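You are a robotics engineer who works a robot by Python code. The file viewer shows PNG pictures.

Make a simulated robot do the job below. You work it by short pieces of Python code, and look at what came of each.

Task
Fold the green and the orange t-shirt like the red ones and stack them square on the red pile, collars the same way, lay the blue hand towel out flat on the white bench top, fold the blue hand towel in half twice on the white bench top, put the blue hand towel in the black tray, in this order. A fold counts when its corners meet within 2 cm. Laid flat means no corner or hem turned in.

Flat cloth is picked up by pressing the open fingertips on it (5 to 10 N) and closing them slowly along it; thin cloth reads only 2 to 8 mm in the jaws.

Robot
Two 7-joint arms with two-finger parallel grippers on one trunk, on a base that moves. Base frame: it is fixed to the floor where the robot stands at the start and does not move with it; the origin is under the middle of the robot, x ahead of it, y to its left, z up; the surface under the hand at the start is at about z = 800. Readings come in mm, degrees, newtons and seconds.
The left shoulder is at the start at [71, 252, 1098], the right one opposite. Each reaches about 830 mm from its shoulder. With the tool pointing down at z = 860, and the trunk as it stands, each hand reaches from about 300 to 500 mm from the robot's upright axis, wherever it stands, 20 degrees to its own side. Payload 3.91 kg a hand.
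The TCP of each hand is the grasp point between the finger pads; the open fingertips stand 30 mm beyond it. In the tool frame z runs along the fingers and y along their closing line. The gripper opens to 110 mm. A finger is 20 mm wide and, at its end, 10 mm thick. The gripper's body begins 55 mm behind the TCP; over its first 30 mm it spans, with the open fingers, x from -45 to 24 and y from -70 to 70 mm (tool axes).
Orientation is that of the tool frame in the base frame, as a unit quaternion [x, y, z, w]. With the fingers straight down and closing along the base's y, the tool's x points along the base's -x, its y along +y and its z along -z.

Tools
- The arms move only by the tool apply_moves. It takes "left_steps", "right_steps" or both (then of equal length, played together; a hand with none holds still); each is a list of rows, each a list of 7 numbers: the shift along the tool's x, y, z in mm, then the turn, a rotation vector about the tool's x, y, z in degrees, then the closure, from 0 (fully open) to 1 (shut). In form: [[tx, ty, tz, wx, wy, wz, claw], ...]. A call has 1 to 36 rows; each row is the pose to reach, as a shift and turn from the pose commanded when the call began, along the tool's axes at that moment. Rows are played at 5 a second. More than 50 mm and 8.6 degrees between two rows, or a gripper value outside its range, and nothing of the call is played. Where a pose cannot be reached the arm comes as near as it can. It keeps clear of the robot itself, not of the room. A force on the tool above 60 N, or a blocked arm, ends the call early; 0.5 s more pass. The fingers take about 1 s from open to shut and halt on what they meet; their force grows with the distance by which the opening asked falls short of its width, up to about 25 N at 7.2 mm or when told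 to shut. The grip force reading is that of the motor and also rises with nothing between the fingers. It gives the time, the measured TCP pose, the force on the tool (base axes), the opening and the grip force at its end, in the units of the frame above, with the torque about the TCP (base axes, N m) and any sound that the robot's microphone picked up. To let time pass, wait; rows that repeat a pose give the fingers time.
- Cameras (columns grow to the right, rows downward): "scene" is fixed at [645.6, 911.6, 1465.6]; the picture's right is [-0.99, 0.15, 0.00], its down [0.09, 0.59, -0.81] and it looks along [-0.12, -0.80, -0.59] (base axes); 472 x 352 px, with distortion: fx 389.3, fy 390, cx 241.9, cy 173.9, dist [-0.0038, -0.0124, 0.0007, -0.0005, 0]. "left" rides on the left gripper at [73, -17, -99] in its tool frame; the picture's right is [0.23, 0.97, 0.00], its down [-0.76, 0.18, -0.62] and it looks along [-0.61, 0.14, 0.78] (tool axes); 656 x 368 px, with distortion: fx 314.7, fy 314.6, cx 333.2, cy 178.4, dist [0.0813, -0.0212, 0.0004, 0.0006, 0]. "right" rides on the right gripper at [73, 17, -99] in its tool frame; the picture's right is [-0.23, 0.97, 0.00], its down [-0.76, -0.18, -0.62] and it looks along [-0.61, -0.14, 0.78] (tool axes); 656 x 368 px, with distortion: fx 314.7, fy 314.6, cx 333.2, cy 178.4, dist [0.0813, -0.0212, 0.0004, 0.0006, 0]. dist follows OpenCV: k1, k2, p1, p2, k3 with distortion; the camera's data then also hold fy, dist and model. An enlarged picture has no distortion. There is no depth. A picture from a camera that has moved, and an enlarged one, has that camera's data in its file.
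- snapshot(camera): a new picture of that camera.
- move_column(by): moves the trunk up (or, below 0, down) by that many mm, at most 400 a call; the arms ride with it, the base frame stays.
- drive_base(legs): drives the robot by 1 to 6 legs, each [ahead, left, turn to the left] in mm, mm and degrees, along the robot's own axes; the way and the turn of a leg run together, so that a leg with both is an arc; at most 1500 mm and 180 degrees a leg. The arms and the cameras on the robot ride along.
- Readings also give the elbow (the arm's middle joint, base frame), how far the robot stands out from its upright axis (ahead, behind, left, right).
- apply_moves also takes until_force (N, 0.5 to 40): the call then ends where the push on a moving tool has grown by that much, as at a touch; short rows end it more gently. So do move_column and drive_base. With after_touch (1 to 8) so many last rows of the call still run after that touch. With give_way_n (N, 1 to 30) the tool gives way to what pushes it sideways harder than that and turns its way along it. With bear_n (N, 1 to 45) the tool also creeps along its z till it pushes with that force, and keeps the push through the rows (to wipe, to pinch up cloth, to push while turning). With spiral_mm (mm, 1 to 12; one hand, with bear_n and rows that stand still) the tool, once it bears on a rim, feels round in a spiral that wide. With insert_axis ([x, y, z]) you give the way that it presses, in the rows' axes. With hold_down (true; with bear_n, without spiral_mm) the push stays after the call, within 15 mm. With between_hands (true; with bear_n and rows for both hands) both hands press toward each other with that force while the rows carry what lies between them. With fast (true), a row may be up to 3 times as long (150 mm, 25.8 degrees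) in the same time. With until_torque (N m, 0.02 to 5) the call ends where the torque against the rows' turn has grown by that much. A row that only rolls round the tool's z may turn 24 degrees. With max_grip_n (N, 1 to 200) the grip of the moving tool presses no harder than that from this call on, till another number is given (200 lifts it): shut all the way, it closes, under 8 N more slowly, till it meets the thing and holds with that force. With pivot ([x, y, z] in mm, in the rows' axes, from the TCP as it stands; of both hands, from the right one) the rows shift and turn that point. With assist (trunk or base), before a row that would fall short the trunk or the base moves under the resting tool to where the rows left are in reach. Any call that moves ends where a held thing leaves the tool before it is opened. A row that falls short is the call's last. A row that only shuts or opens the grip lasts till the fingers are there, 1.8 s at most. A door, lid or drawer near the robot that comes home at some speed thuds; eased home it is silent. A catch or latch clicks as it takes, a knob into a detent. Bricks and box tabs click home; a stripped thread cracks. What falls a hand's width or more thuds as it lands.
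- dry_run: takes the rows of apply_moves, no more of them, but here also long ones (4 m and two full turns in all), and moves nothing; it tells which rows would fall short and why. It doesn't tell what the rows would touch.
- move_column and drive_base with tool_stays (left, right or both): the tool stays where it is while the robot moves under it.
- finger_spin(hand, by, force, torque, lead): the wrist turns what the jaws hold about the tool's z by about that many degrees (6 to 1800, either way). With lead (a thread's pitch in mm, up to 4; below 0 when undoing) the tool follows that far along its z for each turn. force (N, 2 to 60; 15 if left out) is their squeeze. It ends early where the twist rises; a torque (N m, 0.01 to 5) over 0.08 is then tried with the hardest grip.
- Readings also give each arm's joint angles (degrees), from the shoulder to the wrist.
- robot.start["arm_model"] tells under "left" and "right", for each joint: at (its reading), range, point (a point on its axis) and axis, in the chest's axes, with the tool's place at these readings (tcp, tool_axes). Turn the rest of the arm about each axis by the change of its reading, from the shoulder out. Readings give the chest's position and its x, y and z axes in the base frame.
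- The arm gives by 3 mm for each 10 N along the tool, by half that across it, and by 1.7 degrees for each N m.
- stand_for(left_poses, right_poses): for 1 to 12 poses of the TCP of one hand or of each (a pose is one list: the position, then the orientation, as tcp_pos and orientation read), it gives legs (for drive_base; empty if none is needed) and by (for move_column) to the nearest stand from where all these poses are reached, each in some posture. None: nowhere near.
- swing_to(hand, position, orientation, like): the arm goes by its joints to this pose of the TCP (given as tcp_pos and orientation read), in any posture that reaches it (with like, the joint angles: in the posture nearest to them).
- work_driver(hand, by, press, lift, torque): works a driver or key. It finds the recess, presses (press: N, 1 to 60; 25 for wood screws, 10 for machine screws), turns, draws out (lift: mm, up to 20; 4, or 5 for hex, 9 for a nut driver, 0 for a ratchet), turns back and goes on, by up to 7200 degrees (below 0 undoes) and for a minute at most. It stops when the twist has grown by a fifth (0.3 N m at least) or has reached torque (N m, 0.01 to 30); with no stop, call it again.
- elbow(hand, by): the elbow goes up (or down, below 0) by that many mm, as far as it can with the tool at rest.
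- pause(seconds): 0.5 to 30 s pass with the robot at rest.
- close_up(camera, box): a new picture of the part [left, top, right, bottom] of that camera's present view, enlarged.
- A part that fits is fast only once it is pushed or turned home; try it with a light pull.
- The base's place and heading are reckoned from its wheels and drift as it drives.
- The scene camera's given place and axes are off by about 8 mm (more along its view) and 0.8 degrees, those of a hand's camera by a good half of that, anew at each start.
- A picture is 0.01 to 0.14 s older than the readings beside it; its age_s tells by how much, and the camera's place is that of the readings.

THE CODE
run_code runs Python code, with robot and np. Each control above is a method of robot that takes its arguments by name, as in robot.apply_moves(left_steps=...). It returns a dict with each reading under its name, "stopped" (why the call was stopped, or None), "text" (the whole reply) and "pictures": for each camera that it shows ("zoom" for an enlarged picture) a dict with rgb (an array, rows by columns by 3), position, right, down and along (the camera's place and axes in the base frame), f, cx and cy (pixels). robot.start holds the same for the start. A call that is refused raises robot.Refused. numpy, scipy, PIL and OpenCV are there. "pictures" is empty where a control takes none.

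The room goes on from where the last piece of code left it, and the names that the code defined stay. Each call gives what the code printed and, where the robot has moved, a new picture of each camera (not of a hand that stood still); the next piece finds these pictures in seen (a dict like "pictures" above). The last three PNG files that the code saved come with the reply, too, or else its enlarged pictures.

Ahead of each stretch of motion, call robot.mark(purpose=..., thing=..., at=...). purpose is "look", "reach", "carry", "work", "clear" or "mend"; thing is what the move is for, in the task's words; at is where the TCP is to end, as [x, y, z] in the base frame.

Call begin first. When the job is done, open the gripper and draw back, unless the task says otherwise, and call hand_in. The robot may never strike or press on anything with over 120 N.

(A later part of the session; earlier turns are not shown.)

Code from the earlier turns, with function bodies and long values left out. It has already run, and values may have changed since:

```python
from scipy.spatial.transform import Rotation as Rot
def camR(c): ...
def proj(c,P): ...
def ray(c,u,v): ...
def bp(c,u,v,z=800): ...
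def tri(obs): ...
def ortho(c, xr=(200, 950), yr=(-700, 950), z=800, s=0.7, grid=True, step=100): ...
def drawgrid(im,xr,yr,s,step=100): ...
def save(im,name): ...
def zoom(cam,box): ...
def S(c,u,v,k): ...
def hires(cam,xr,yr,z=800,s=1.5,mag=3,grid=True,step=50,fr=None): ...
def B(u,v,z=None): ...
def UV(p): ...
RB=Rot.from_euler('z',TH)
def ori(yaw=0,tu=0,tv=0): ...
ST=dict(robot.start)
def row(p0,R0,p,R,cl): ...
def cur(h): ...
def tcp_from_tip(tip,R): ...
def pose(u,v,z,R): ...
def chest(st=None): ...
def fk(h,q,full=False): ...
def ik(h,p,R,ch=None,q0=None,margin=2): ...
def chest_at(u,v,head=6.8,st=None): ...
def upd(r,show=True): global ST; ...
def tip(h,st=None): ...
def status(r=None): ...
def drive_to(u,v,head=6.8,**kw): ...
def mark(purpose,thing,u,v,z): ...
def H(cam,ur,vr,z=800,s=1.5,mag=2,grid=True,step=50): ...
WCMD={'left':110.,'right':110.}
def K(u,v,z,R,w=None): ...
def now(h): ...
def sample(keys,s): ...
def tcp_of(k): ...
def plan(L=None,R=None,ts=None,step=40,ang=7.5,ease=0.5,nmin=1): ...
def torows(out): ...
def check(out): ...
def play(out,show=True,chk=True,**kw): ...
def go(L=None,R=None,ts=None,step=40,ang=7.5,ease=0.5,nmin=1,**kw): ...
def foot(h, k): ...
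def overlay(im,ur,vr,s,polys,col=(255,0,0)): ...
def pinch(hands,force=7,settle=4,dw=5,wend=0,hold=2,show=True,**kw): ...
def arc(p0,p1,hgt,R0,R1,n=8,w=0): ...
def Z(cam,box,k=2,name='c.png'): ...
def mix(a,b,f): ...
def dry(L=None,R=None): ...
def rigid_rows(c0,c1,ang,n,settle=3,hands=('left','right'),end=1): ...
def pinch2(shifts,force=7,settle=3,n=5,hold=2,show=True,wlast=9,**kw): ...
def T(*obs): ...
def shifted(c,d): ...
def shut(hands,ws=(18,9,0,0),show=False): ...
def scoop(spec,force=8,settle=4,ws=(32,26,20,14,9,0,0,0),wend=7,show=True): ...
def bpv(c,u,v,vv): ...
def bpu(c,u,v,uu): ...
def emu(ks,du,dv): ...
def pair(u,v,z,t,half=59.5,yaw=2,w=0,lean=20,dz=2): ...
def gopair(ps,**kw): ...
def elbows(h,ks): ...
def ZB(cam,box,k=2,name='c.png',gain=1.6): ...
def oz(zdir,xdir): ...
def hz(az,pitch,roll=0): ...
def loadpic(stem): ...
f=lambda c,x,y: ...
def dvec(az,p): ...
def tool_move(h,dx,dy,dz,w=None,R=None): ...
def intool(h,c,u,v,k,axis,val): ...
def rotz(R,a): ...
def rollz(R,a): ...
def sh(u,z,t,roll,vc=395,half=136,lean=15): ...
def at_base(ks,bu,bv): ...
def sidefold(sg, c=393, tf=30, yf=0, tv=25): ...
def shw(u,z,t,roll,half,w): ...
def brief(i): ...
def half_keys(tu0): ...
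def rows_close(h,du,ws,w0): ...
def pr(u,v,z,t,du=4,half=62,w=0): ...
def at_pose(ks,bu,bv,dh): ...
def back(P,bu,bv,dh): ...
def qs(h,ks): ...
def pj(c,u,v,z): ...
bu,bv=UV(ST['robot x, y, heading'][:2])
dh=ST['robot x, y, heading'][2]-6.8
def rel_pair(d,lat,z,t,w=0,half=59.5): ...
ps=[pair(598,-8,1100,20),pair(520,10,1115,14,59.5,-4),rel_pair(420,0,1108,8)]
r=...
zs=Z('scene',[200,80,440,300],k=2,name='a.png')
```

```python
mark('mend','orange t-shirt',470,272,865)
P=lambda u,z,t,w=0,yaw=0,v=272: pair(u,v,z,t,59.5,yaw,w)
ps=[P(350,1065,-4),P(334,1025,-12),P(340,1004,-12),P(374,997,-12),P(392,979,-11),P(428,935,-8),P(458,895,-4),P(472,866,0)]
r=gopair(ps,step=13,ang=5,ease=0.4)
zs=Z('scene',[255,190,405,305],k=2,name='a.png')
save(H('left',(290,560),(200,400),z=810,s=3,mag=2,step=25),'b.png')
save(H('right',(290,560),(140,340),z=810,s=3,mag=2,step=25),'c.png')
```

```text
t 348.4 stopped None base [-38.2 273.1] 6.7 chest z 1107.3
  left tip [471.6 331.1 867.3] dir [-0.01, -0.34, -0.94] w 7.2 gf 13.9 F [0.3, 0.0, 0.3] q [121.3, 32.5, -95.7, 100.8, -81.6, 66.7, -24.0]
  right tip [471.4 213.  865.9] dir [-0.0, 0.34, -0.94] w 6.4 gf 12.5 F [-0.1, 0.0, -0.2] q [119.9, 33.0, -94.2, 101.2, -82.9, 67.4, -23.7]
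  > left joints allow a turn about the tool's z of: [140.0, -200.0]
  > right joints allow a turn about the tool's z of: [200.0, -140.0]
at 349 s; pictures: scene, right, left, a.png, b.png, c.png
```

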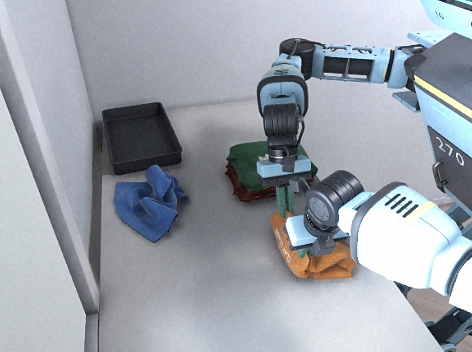

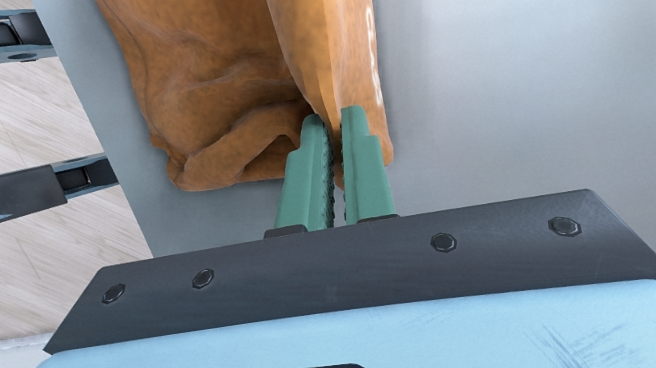

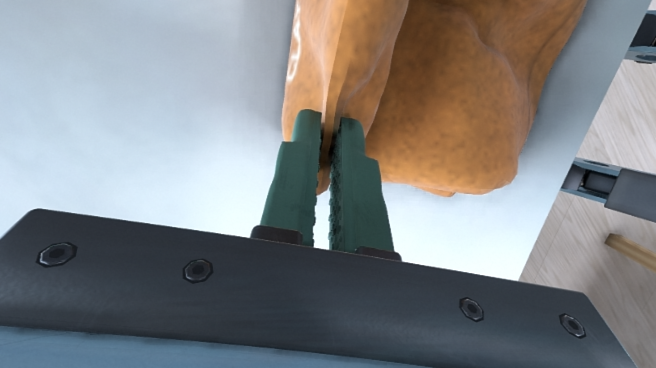

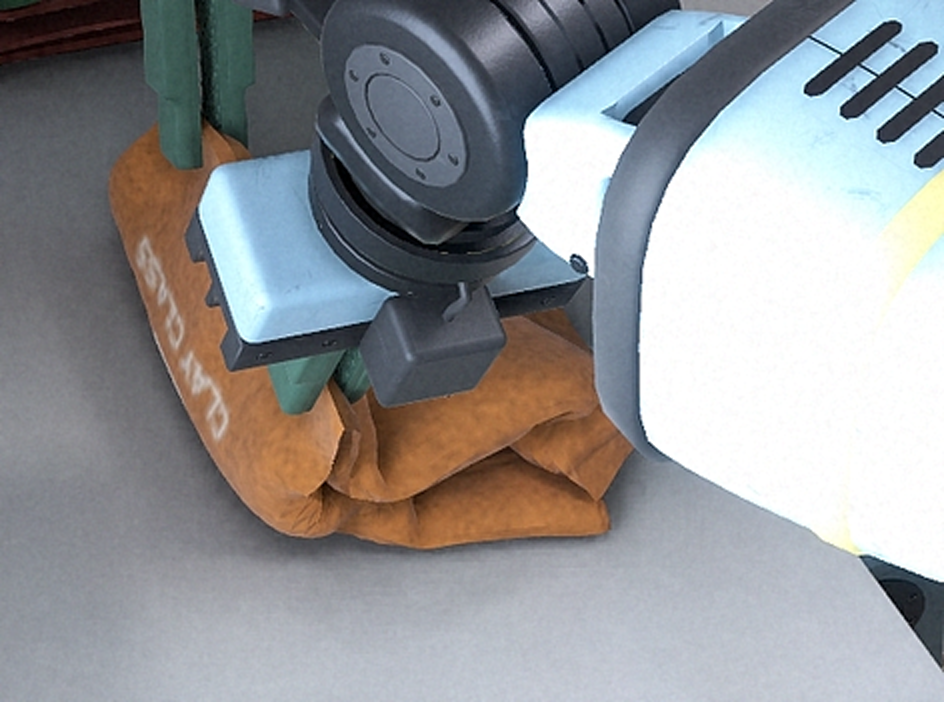

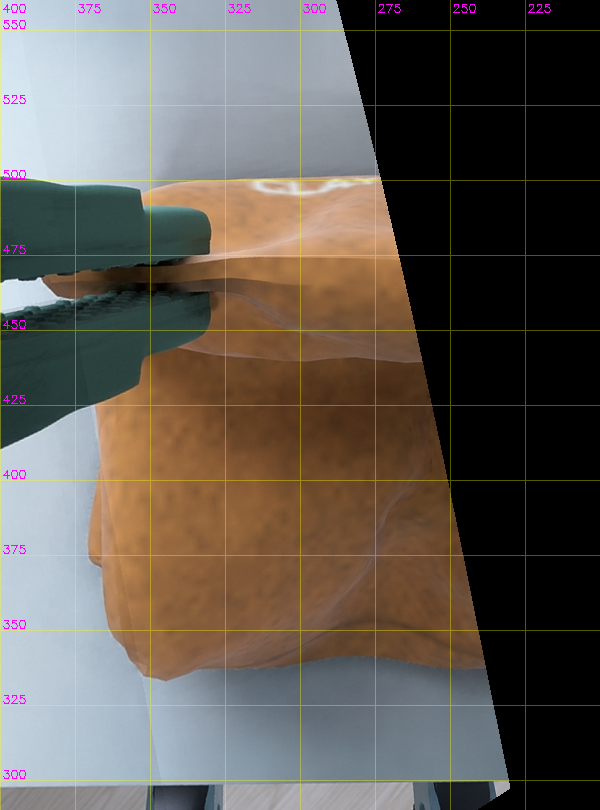

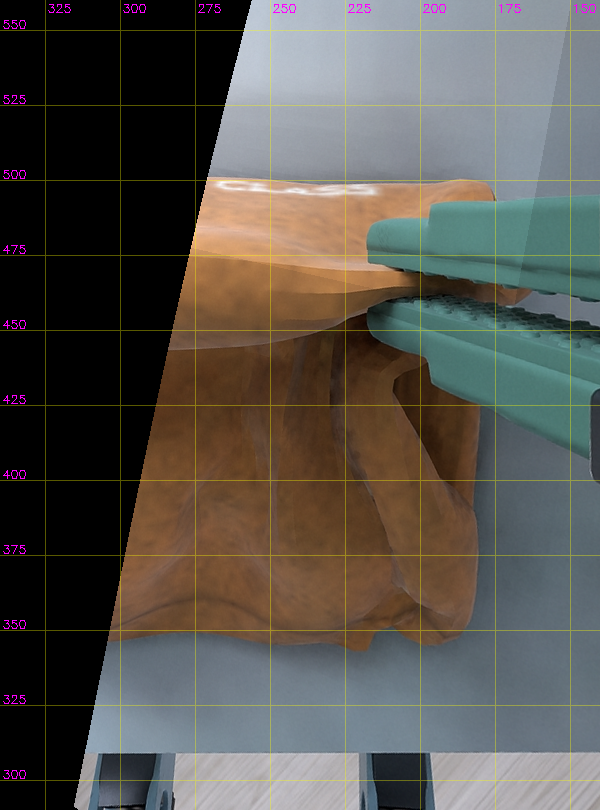

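```python
z2=Z('scene',[285,235,365,290],k=2,name='a.png')
zr=ZB('right',[90,0,340,210],k=1.6,name='b.png',gain=1.5)
zl=ZB('left',[340,0,600,220],k=1.6,name='c.png',gain=1.3)
```

```text
at 349 s; pictures: a.png, b.png, c.png
```

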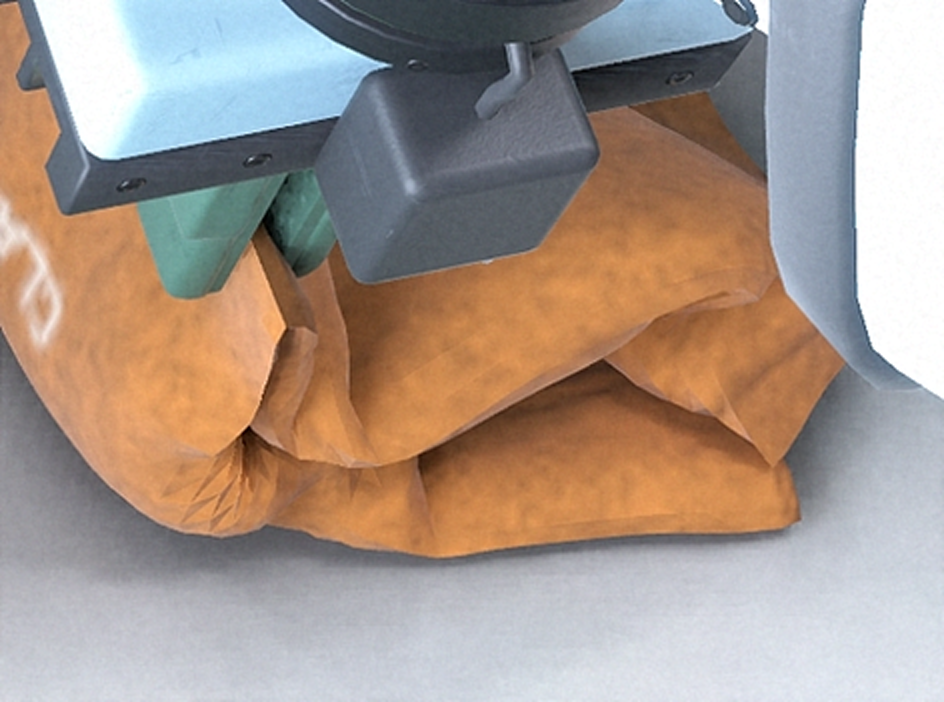

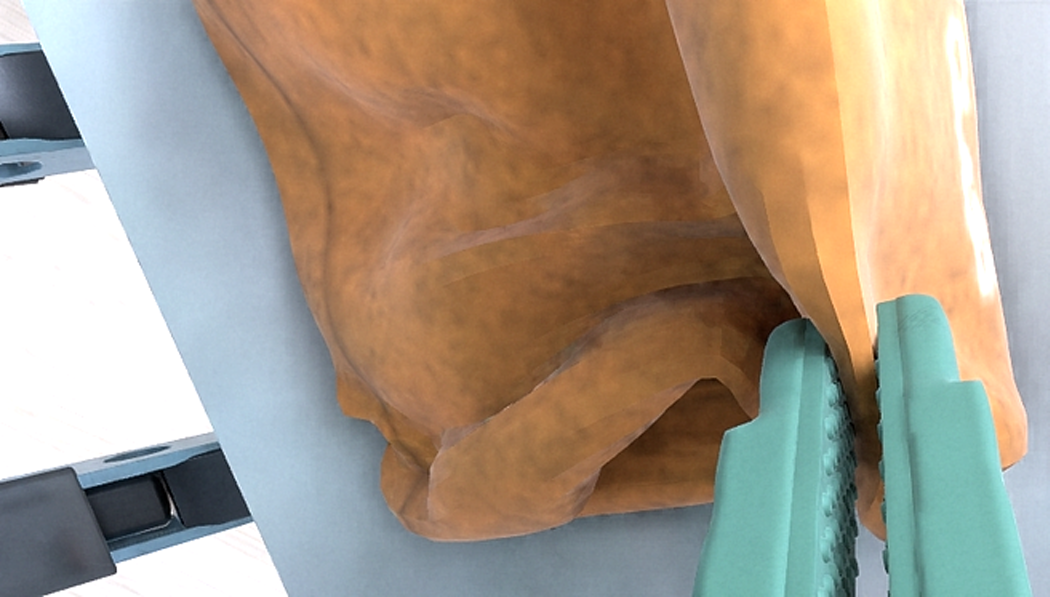

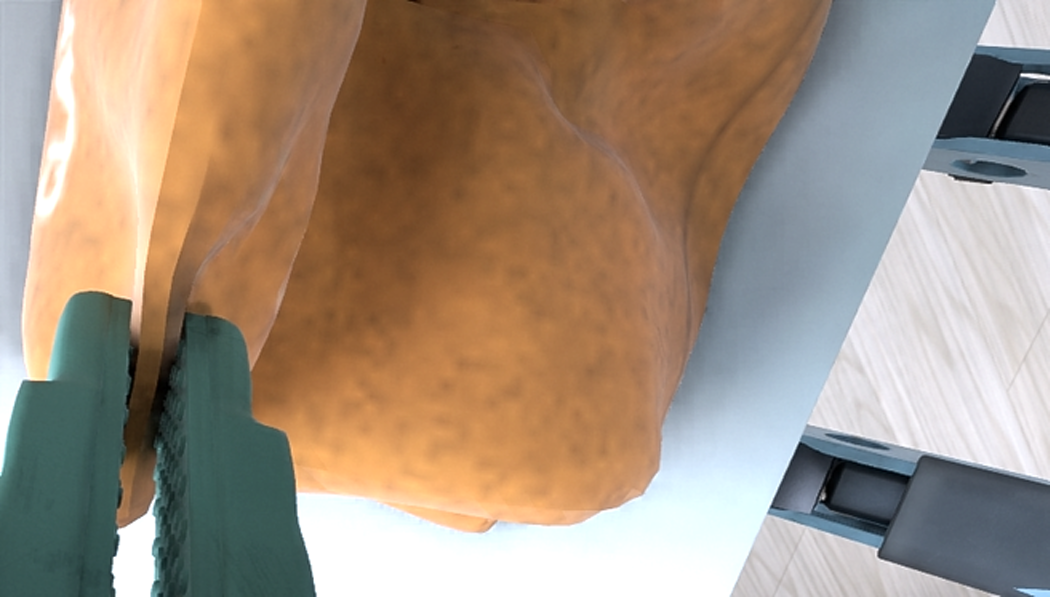

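```python
mark('mend','orange t-shirt',525,272,842)
r=gopair([P(500,856,-4),P(525,843,-8)],step=10,ang=5,ease=0.5)
z2=Z('scene',[265,215,375,298],k=2,name='a.png')
save(H('left',(300,590),(200,400),z=815,s=3,mag=2,step=25),'b.png')
save(H('right',(300,590),(140,340),z=815,s=3,mag=2,step=25),'c.png')
```

```text
t 350.6 stopped None base [-38.2 273.1] 6.7 chest z 1106.3
  left tip [524.8 331.3 845.7] dir [-0.13, -0.34, -0.93] w 7.2 gf 14.0 F [-0.1, -0.1, -0.1] q [117.2, 24.5, -93.5, 78.2, -72.9, 73.7, -39.6]
  right tip [525.3 213.2 842.9] dir [-0.13, 0.34, -0.93] w 6.4 gf 13.0 F [-0.4, -0.3, -0.1] q [116.8, 24.8, -93.4, 78.2, -73.1, 73.4, -39.7]
  > left joints allow a turn about the tool's z of: [130.0, -240.0]
  > right joints allow a turn about the tool's z of: [240.0, -130.0]
at 351 s; pictures: scene, right, left, a.png, b.png, c.png
```

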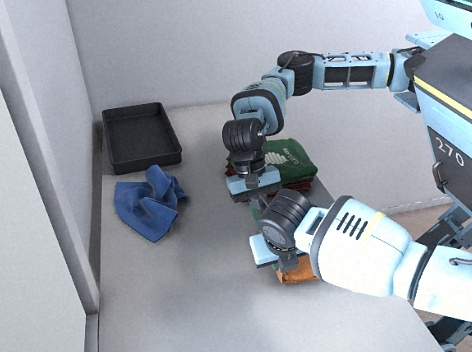

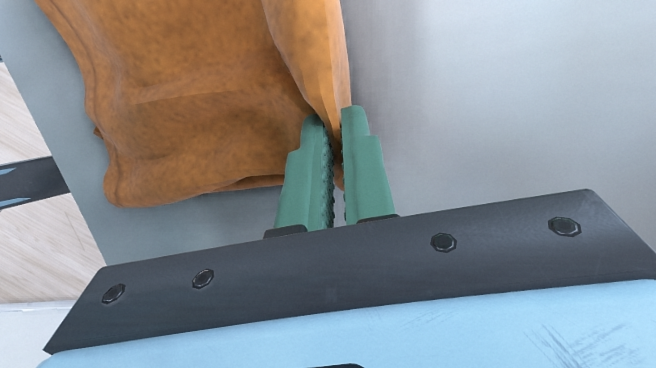

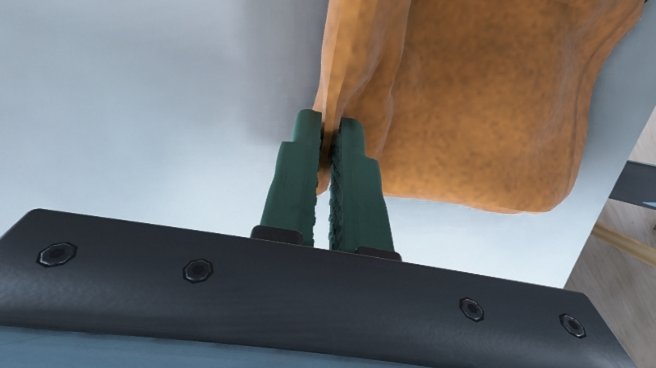

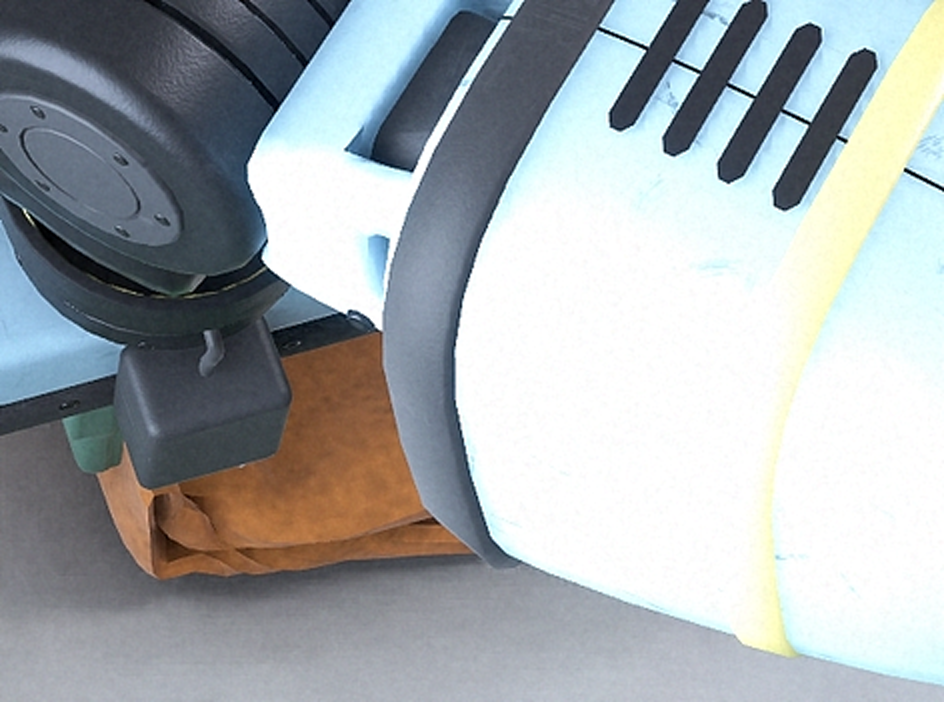

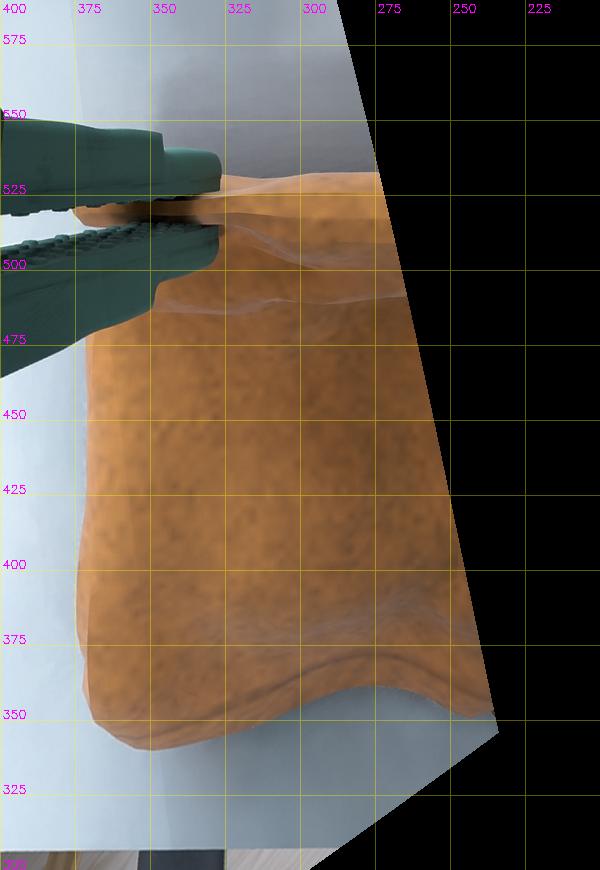

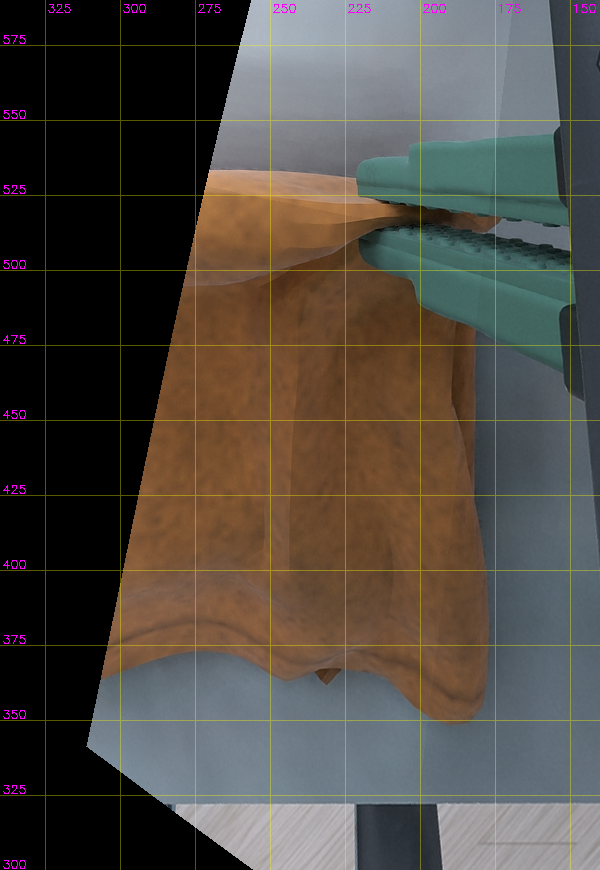

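```python
mark('mend','orange t-shirt',528,272,820)
r=gopair([P(526,840,8),P(528,832,20),P(528,822,24)],step=8,ang=5,ease=0.5)
z2=Z('scene',[255,215,365,298],k=2,name='a.png')
save(H('left',(330,600),(200,400),z=812,s=3,mag=2,step=25),'b.png')
save(H('right',(330,600),(140,340),z=810,s=3,mag=2,step=25),'c.png')
```

```text
t 352.9 stopped None base [-38.2 273.2] 6.7 chest z 1106.8
  left tip [528.1 331.2 824.3] dir [0.4, -0.34, -0.85] w 6.8 gf 13.7 F [0.0, 0.1, 1.6] q [118.9, 33.4, -103.4, 106.4, -116.3, 51.9, -6.7]
  right tip [528.2 212.3 822.6] dir [0.39, 0.33, -0.86] w 6.4 gf 12.7 F [-0.3, -0.4, 0.7] q [118.0, 33.7, -102.5, 106.2, -116.1, 52.6, -7.6]
  > left joints allow a turn about the tool's z of: [190.0, -230.0]
  > right joints allow a turn about the tool's z of: [230.0, -190.0]
at 353 s; pictures: scene, right, left, a.png, b.png, c.png
```

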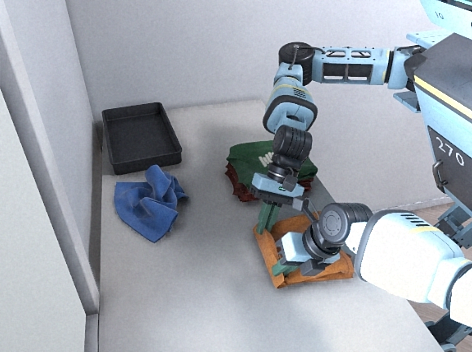

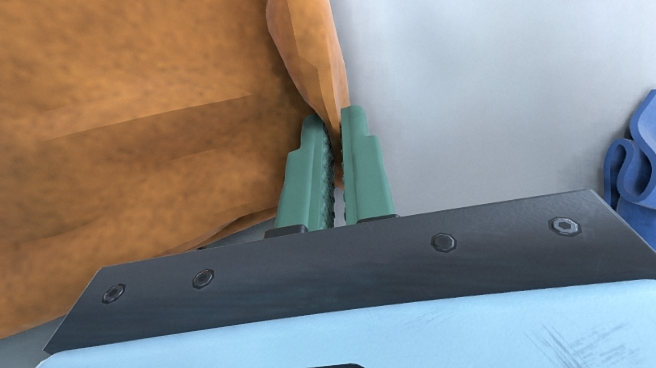

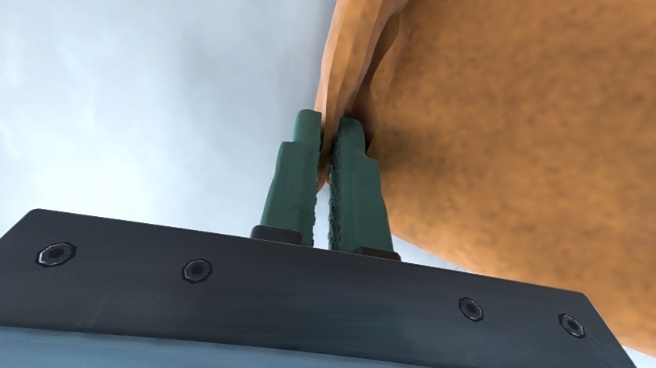

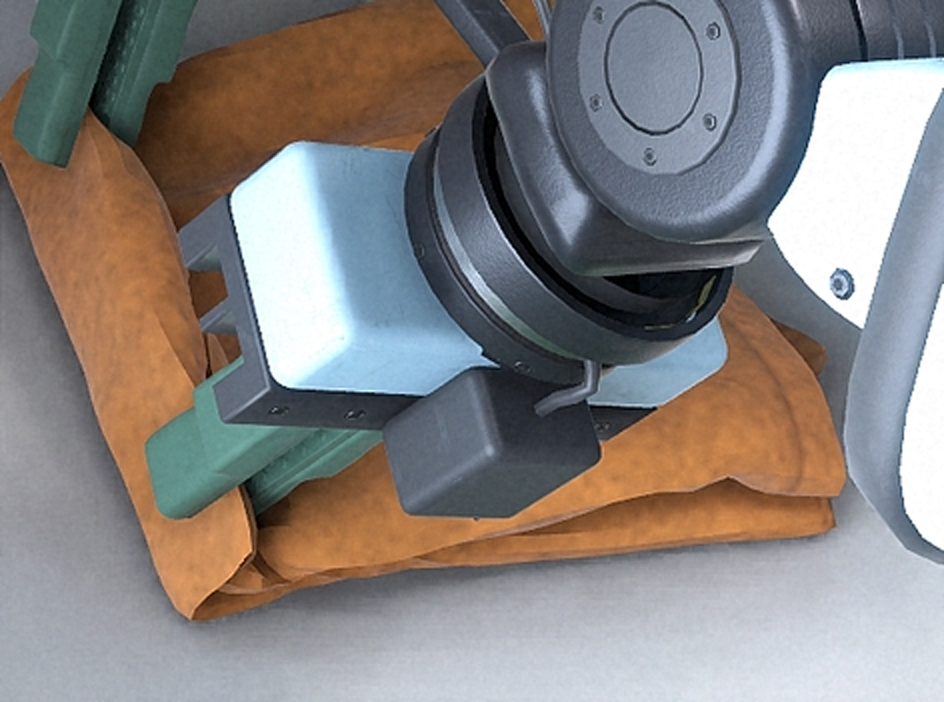

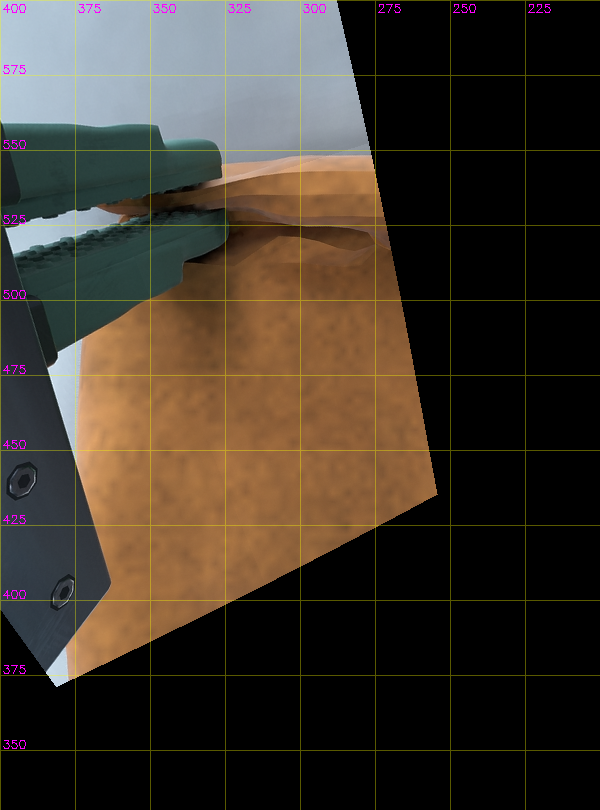

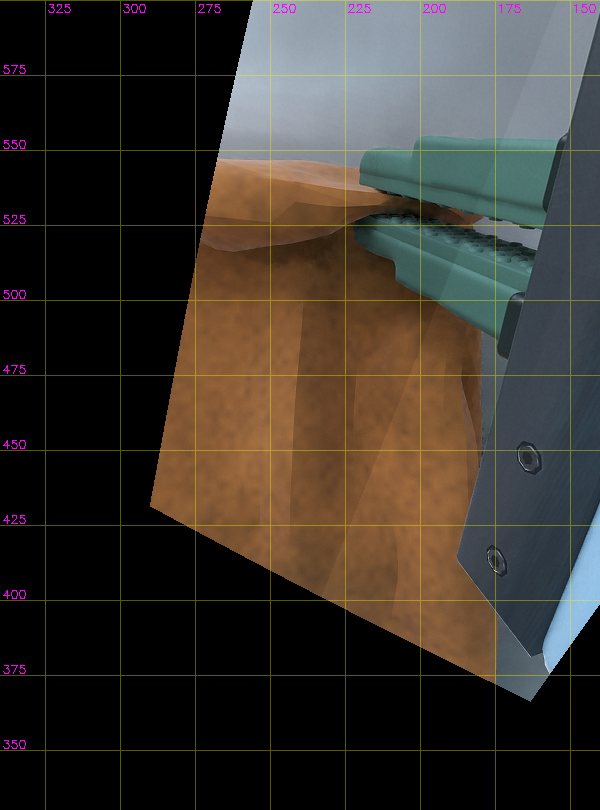

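```python
for n,px,z in (('nose L',(192,612),799),('shoulder L',(833,525),799),('hem L',(838,493),815),('hem L',(838,493),825),('collar L',(826,355),797),('old nose L',(250,555),835),('far finger',(165,517),816)):
    print(n,UV(bp(*S(z2,*px,2),z)).round())
z3=Z('scene',[325,235,365,290],k=1.5,name='a.png')
```

```text
nose L [545. 354. 799.]
shoulder L [380. 372. 799.]
hem L [383. 374. 815.]
hem L [389. 381. 825.]
collar L [354. 319. 797.]
old nose L [537. 368. 835.]
far finger [547. 338. 816.]
at 353 s; pictures: a.png
```

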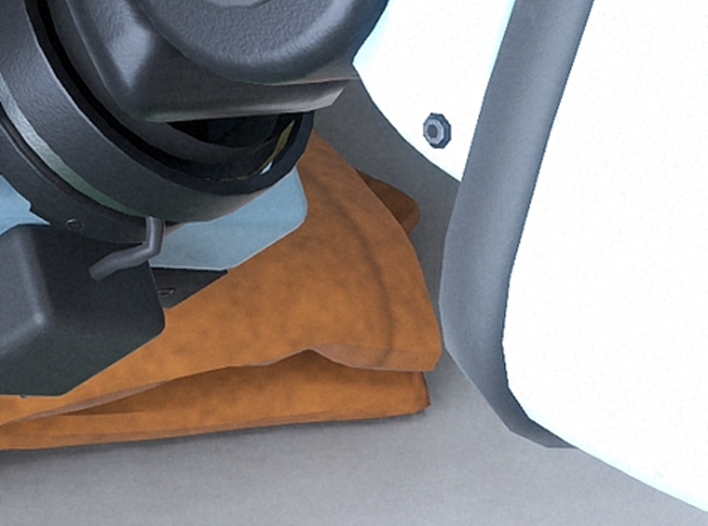

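```python
def nv(R):
    n=RB.inv().apply(R.apply([0,1,0])); return n*np.sign(n[0])
out={}
for h,yaw,tv,dz in (('left',90,-20,-2.0),('right',-90,20,-3.0)):
    p,R,_=now(h); w0=ST[h+'_gripper_width']
    Co=p-nv(R)*(w0/2+10)+[0,0,dz]
    ks=[(p+[0,0,dz],R,0)]
    for w,t in ((16,24),(25,23),(33,20),(39,15),(42,9),(42,3)):
        Rn=ori(yaw,t,tv); ks.append((Co+nv(Rn)*(w/2+10),Rn,w))
    Ci=Co+nv(ori(yaw,0,tv))*10
    for w,t in ((42,-2),(42,-5)):
        Rn=ori(yaw,t,tv); ks.append((Ci+nv(Rn)*(w/2),Rn,w))
    out[h]=ks
r=play(out)
save(H('left',(330,600),(200,400),z=810,s=3,mag=2,step=25),'b.png')
save(H('right',(330,600),(140,340),z=808,s=3,mag=2,step=25),'c.png')
```

```text
t 355.2 stopped None base [-38.2 273.2] 6.7 chest z 1106.8
  left tip [546.7 330.7 815.1] dir [-0.09, -0.34, -0.94] w 41.6 gf 0.0 F [0.4, 0.0, 1.7] q [115.4, 22.1, -96.0, 72.8, -74.3, 69.8, -43.3]
  right tip [546.6 213.8 811.8] dir [-0.09, 0.34, -0.94] w 42.0 gf 0.1 F [0.0, -0.1, 0.6] q [114.7, 22.4, -95.4, 73.0, -75.0, 69.9, -43.7]
  > left joints allow a turn about the tool's z of: [130.0, -240.0]
  > right joints allow a turn about the tool's z of: [240.0, -130.0]
at 355 s; pictures: scene, right, left, b.png, c.png
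```

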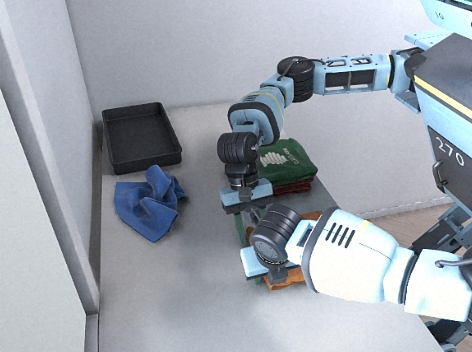

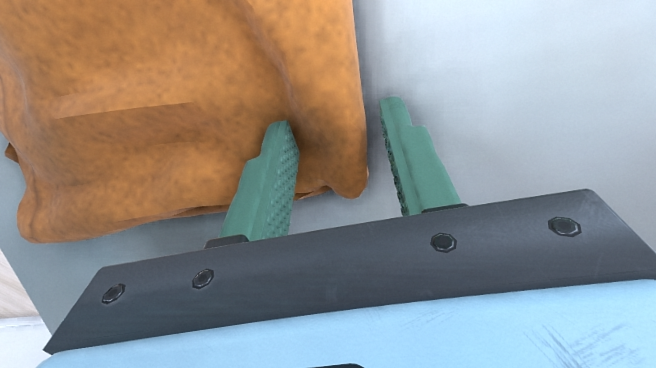

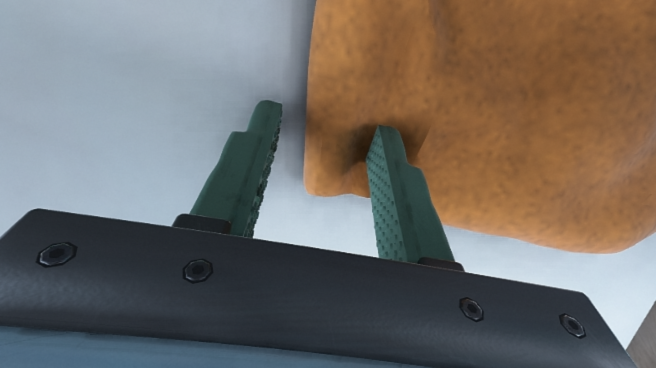

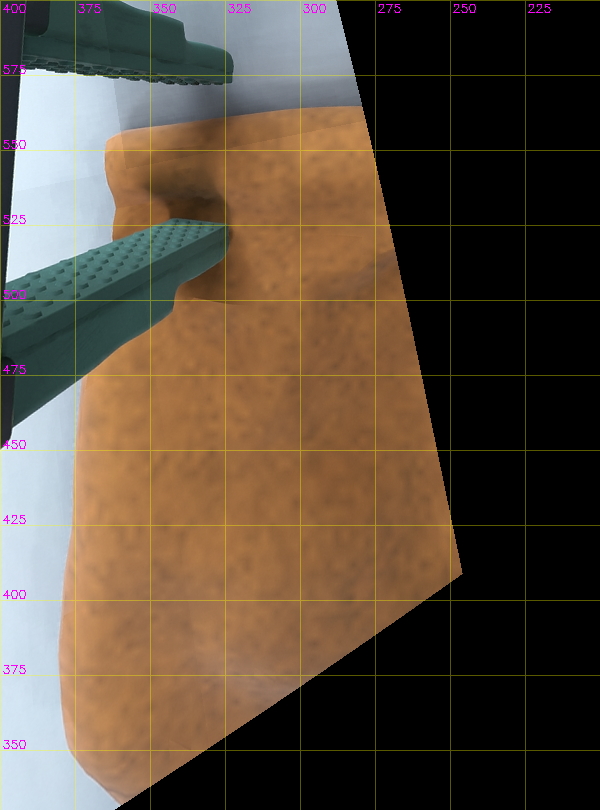

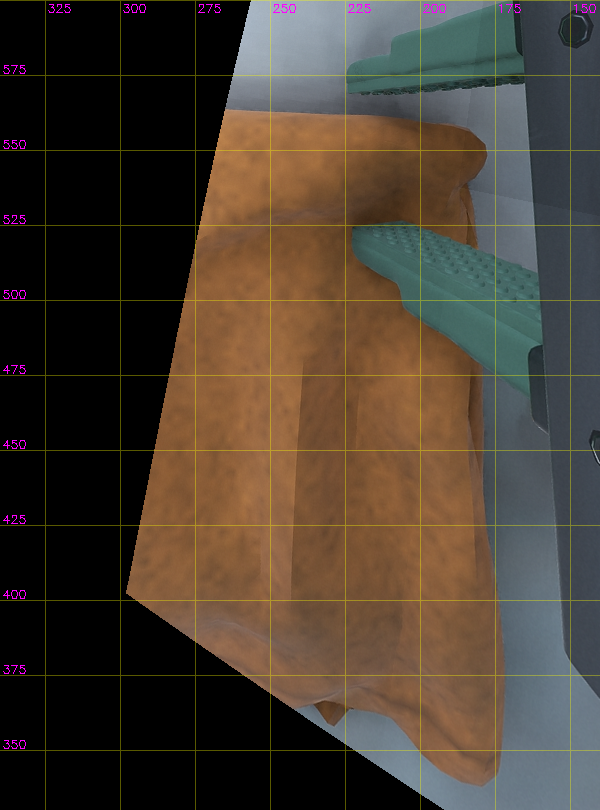

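```python
WCMD['left']=42.;WCMD['right']=42.
r=scoop({'left':(90,-20,-6,-18,1),'right':(-90,20,-6,-18,1)},force=8,settle=4,ws=(36,30,24,18,13,9,0,0,0))
save(H('left',(330,600),(200,400),z=810,s=3,mag=2,step=25),'b.png')
save(H('right',(330,600),(140,340),z=808,s=3,mag=2,step=25),'c.png')
```

```text
t 358.0 stopped None base [-38.2 273.1] 6.7 chest z 1107.2
  left tip [529.5 328.  813. ] dir [-0.3, -0.34, -0.89] w 8.0 gf 15.1 F [1.7, 0.5, 7.3] q [113.1, 17.1, -94.0, 61.3, -65.9, 81.1, -49.7]
  right tip [529.7 216.4 808.7] dir [-0.29, 0.34, -0.89] w 8.0 gf 15.0 F [1.5, -0.1, 9.0] q [112.4, 17.5, -93.4, 61.7, -66.8, 80.6, -49.5]
  > left joints allow a turn about the tool's z of: [120.0, -240.0]
  > right joints allow a turn about the tool's z of: [240.0, -120.0]
at 358 s; pictures: scene, right, left, b.png, c.png
```

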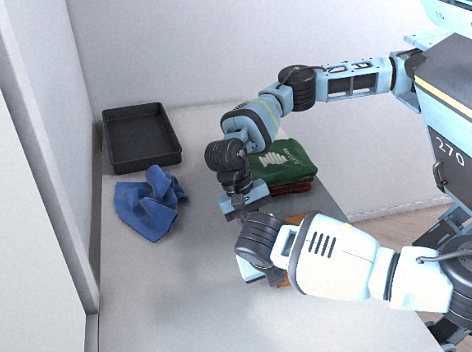

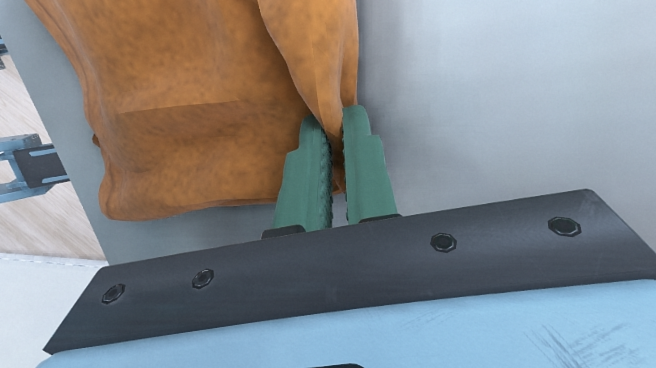

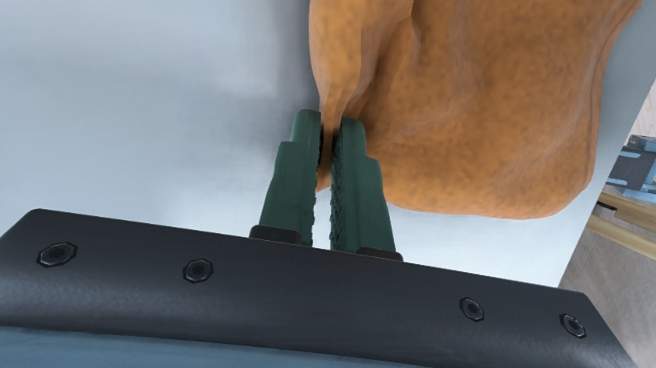

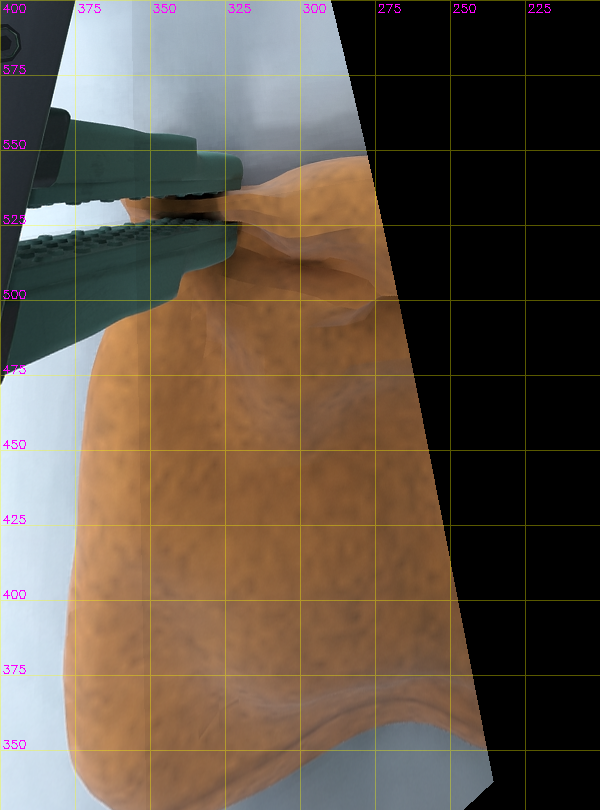

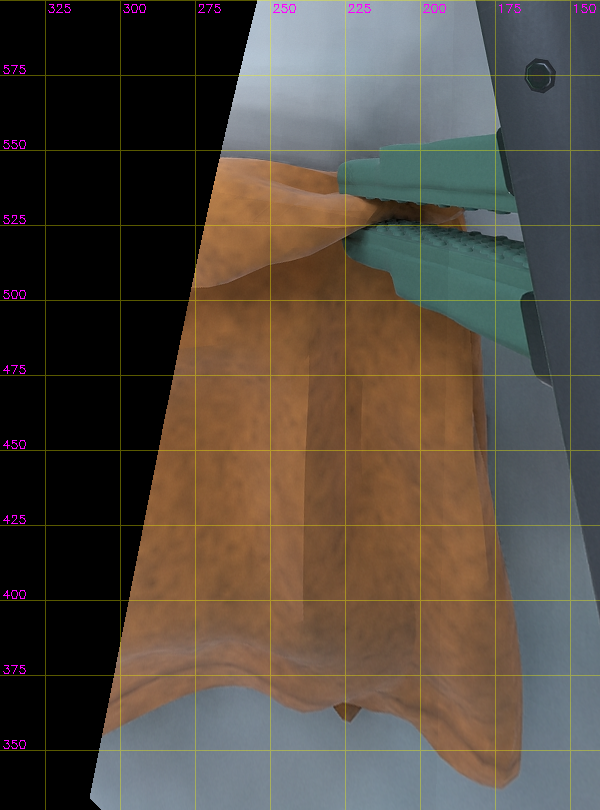

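```python
mark('carry','orange t-shirt',630,250,1115)
HF=58
cp_=pair(580,-12,1115,18,HF)
Lc=at_pose([cp_[0]],-68,160,-13)[0]; Rc=at_pose([cp_[1]],-68,160,-13)[0]
print(Lc[0],Rc[0])
ps=[pair(525,272,850,-13,HF,0),pair(512,272,950,-2,HF,1),pair(525,270,1045,8,HF,6)]
r=go(L=[p[0] for p in ps]+[Lc],R=[p[1] for p in ps]+[Rc],step=28,ang=6,ease=0.7)
zs=Z('scene',[140,90,340,270],k=2,name='a.png')
```

```text
[ 616.9  306.2 1117. ] [ 646.7  194.1 1115. ]
t 362.7 stopped None base [-38.2 273.2] 6.7 chest z 1107.0
  left tip [ 616.2  305.1 1112.7] dir [0.37, -0.26, -0.89] w 7.2 gf 13.3 F [-0.2, -0.1, 0.0] q [142.9, 15.3, -89.9, 66.7, -80.2, 78.7, -21.7]
  right tip [ 647.1  194.8 1109. ] dir [0.21, 0.39, -0.9] w 7.2 gf 13.5 F [-0.2, 0.1, -0.6] q [137.1, 14.5, -82.0, 47.7, -74.1, 86.1, -67.5]
  > left joints allow a turn about the tool's z of: [150.0, -200.0]
  > right joints allow a turn about the tool's z of: [250.0, -100.0]
at 363 s; pictures: scene, right, left, a.png
```

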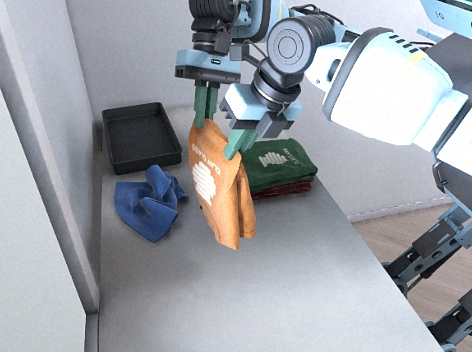

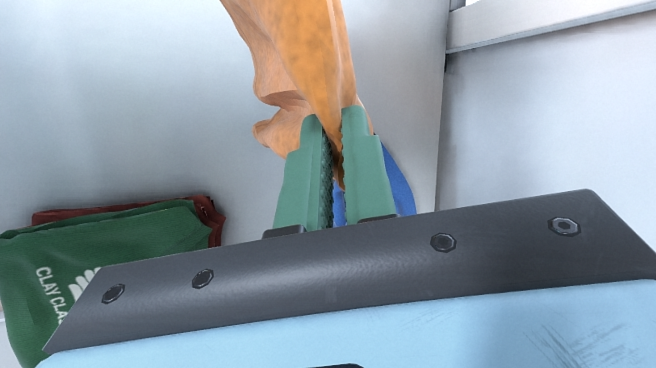

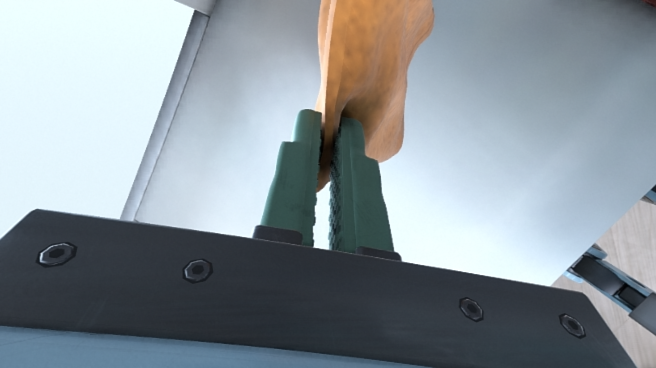

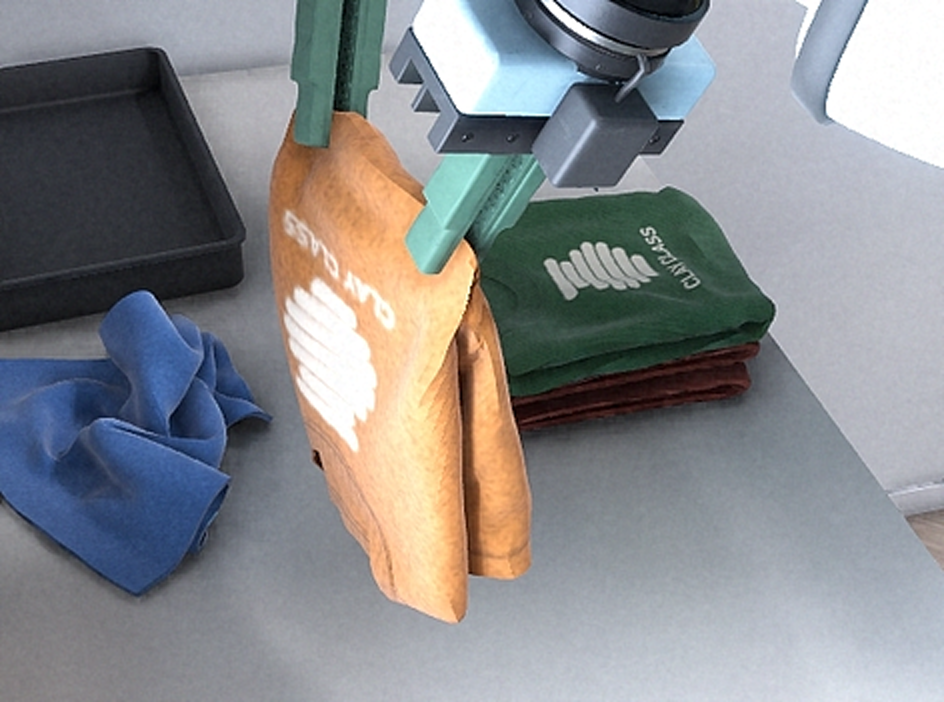

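```python
for n,px,vs in (('hem',(513,578),(320,330,340,350)),('hem b',(470,574),(330,340,350)),('shoulder',(457,622),(335,345,355,365)),('collar L',(380,588),(300,310,320)),('collar R',(318,465),(200,210,220))):
    print(n,[bpv(*S(zs,*px,2),v).round() for v in vs])
z2=Z('scene',[195,195,265,255],k=2,name='a.png')
zl=Z('left',[320,0,470,190],k=1.6,name='b.png')
zr=Z('right',[210,0,390,190],k=1.6,name='c.png')
```

```text
hem [array([593., 320., 922.]), array([596., 330., 933.]), array([599., 340., 943.]), array([602., 350., 954.])]
hem b [array([618., 330., 941.]), array([620., 340., 952.]), array([623., 350., 962.])]
shoulder [array([626., 335., 915.]), array([628., 345., 927.]), array([631., 355., 938.]), array([633., 365., 949.])]
collar L [array([656., 300., 912.]), array([658., 310., 923.]), array([660., 320., 933.])]
collar R [array([670., 200., 912.]), array([671., 210., 920.]), array([672., 220., 929.])]
at 364 s; pictures: a.png, b.png, c.png
```

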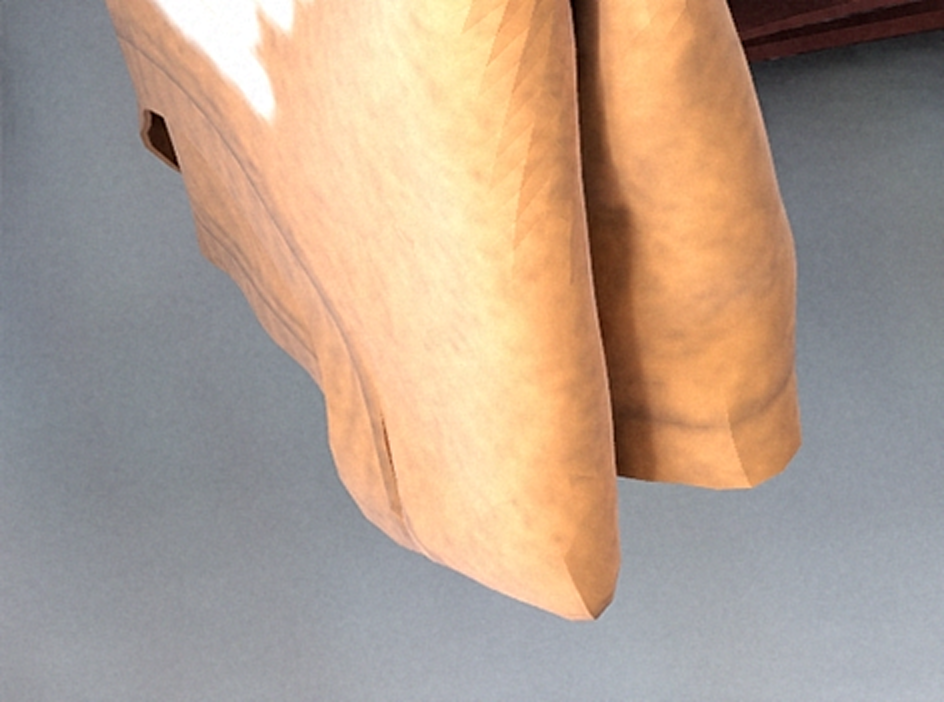

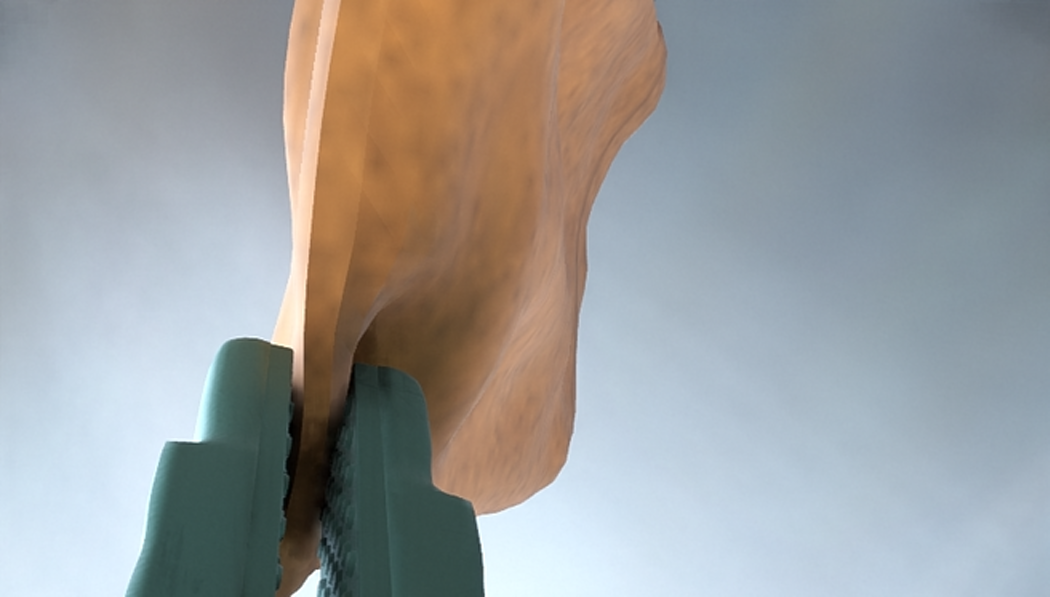

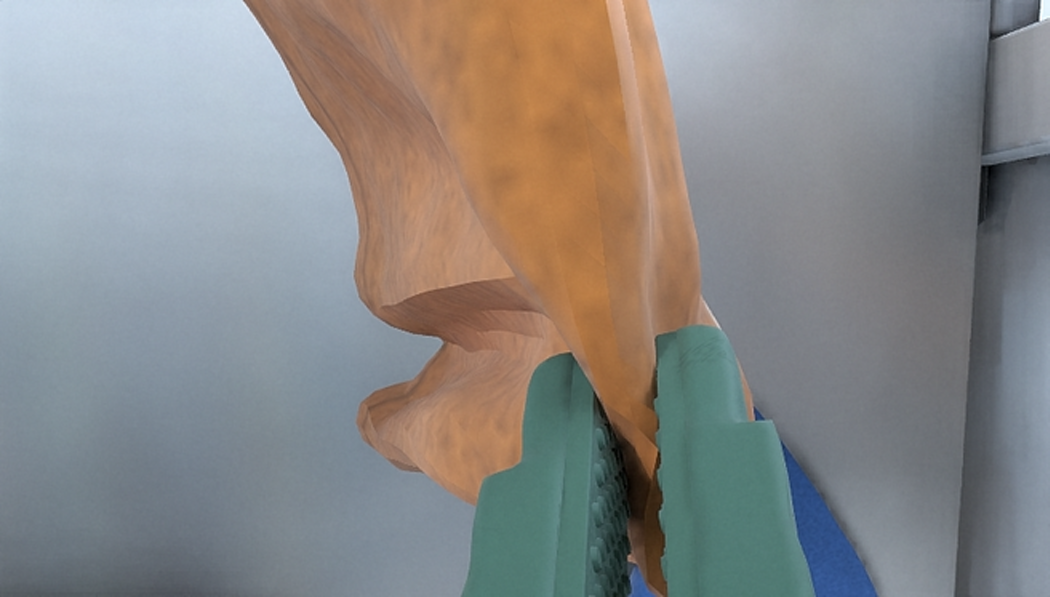

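```python
mark('carry','orange t-shirt',360,-19,886)
r=drive_to(-68,160,6.8-13)
save(H('left',(300,620),(-140,140),z=862,s=2.5,mag=2,step=25),'b.png')
save(H('right',(300,620),(-170,110),z=862,s=2.5,mag=2,step=25),'c.png')
zs=Z('scene',[170,90,340,220],k=2,name='a.png')
```

```text
leg [ -16.7 -116.2  -12.9]
t 365.7 stopped None base [-68.6 162.9] -5.8 chest z 1107.0
  left tip [ 577.9   47.1 1112.8] dir [0.3, -0.33, -0.89] w 7.2 gf 13.0 F [-0.2, -0.2, -0.4] q [142.9, 15.3, -89.9, 66.9, -80.2, 78.6, -21.6]
  right tip [ 584.1  -68.  1109.7] dir [0.29, 0.34, -0.89] w 7.2 gf 13.8 F [-0.3, 0.0, -0.4] q [137.2, 14.4, -82.0, 47.5, -74.1, 86.2, -67.7]
at 367 s; pictures: scene, right, left, b.png, c.png, a.png
```

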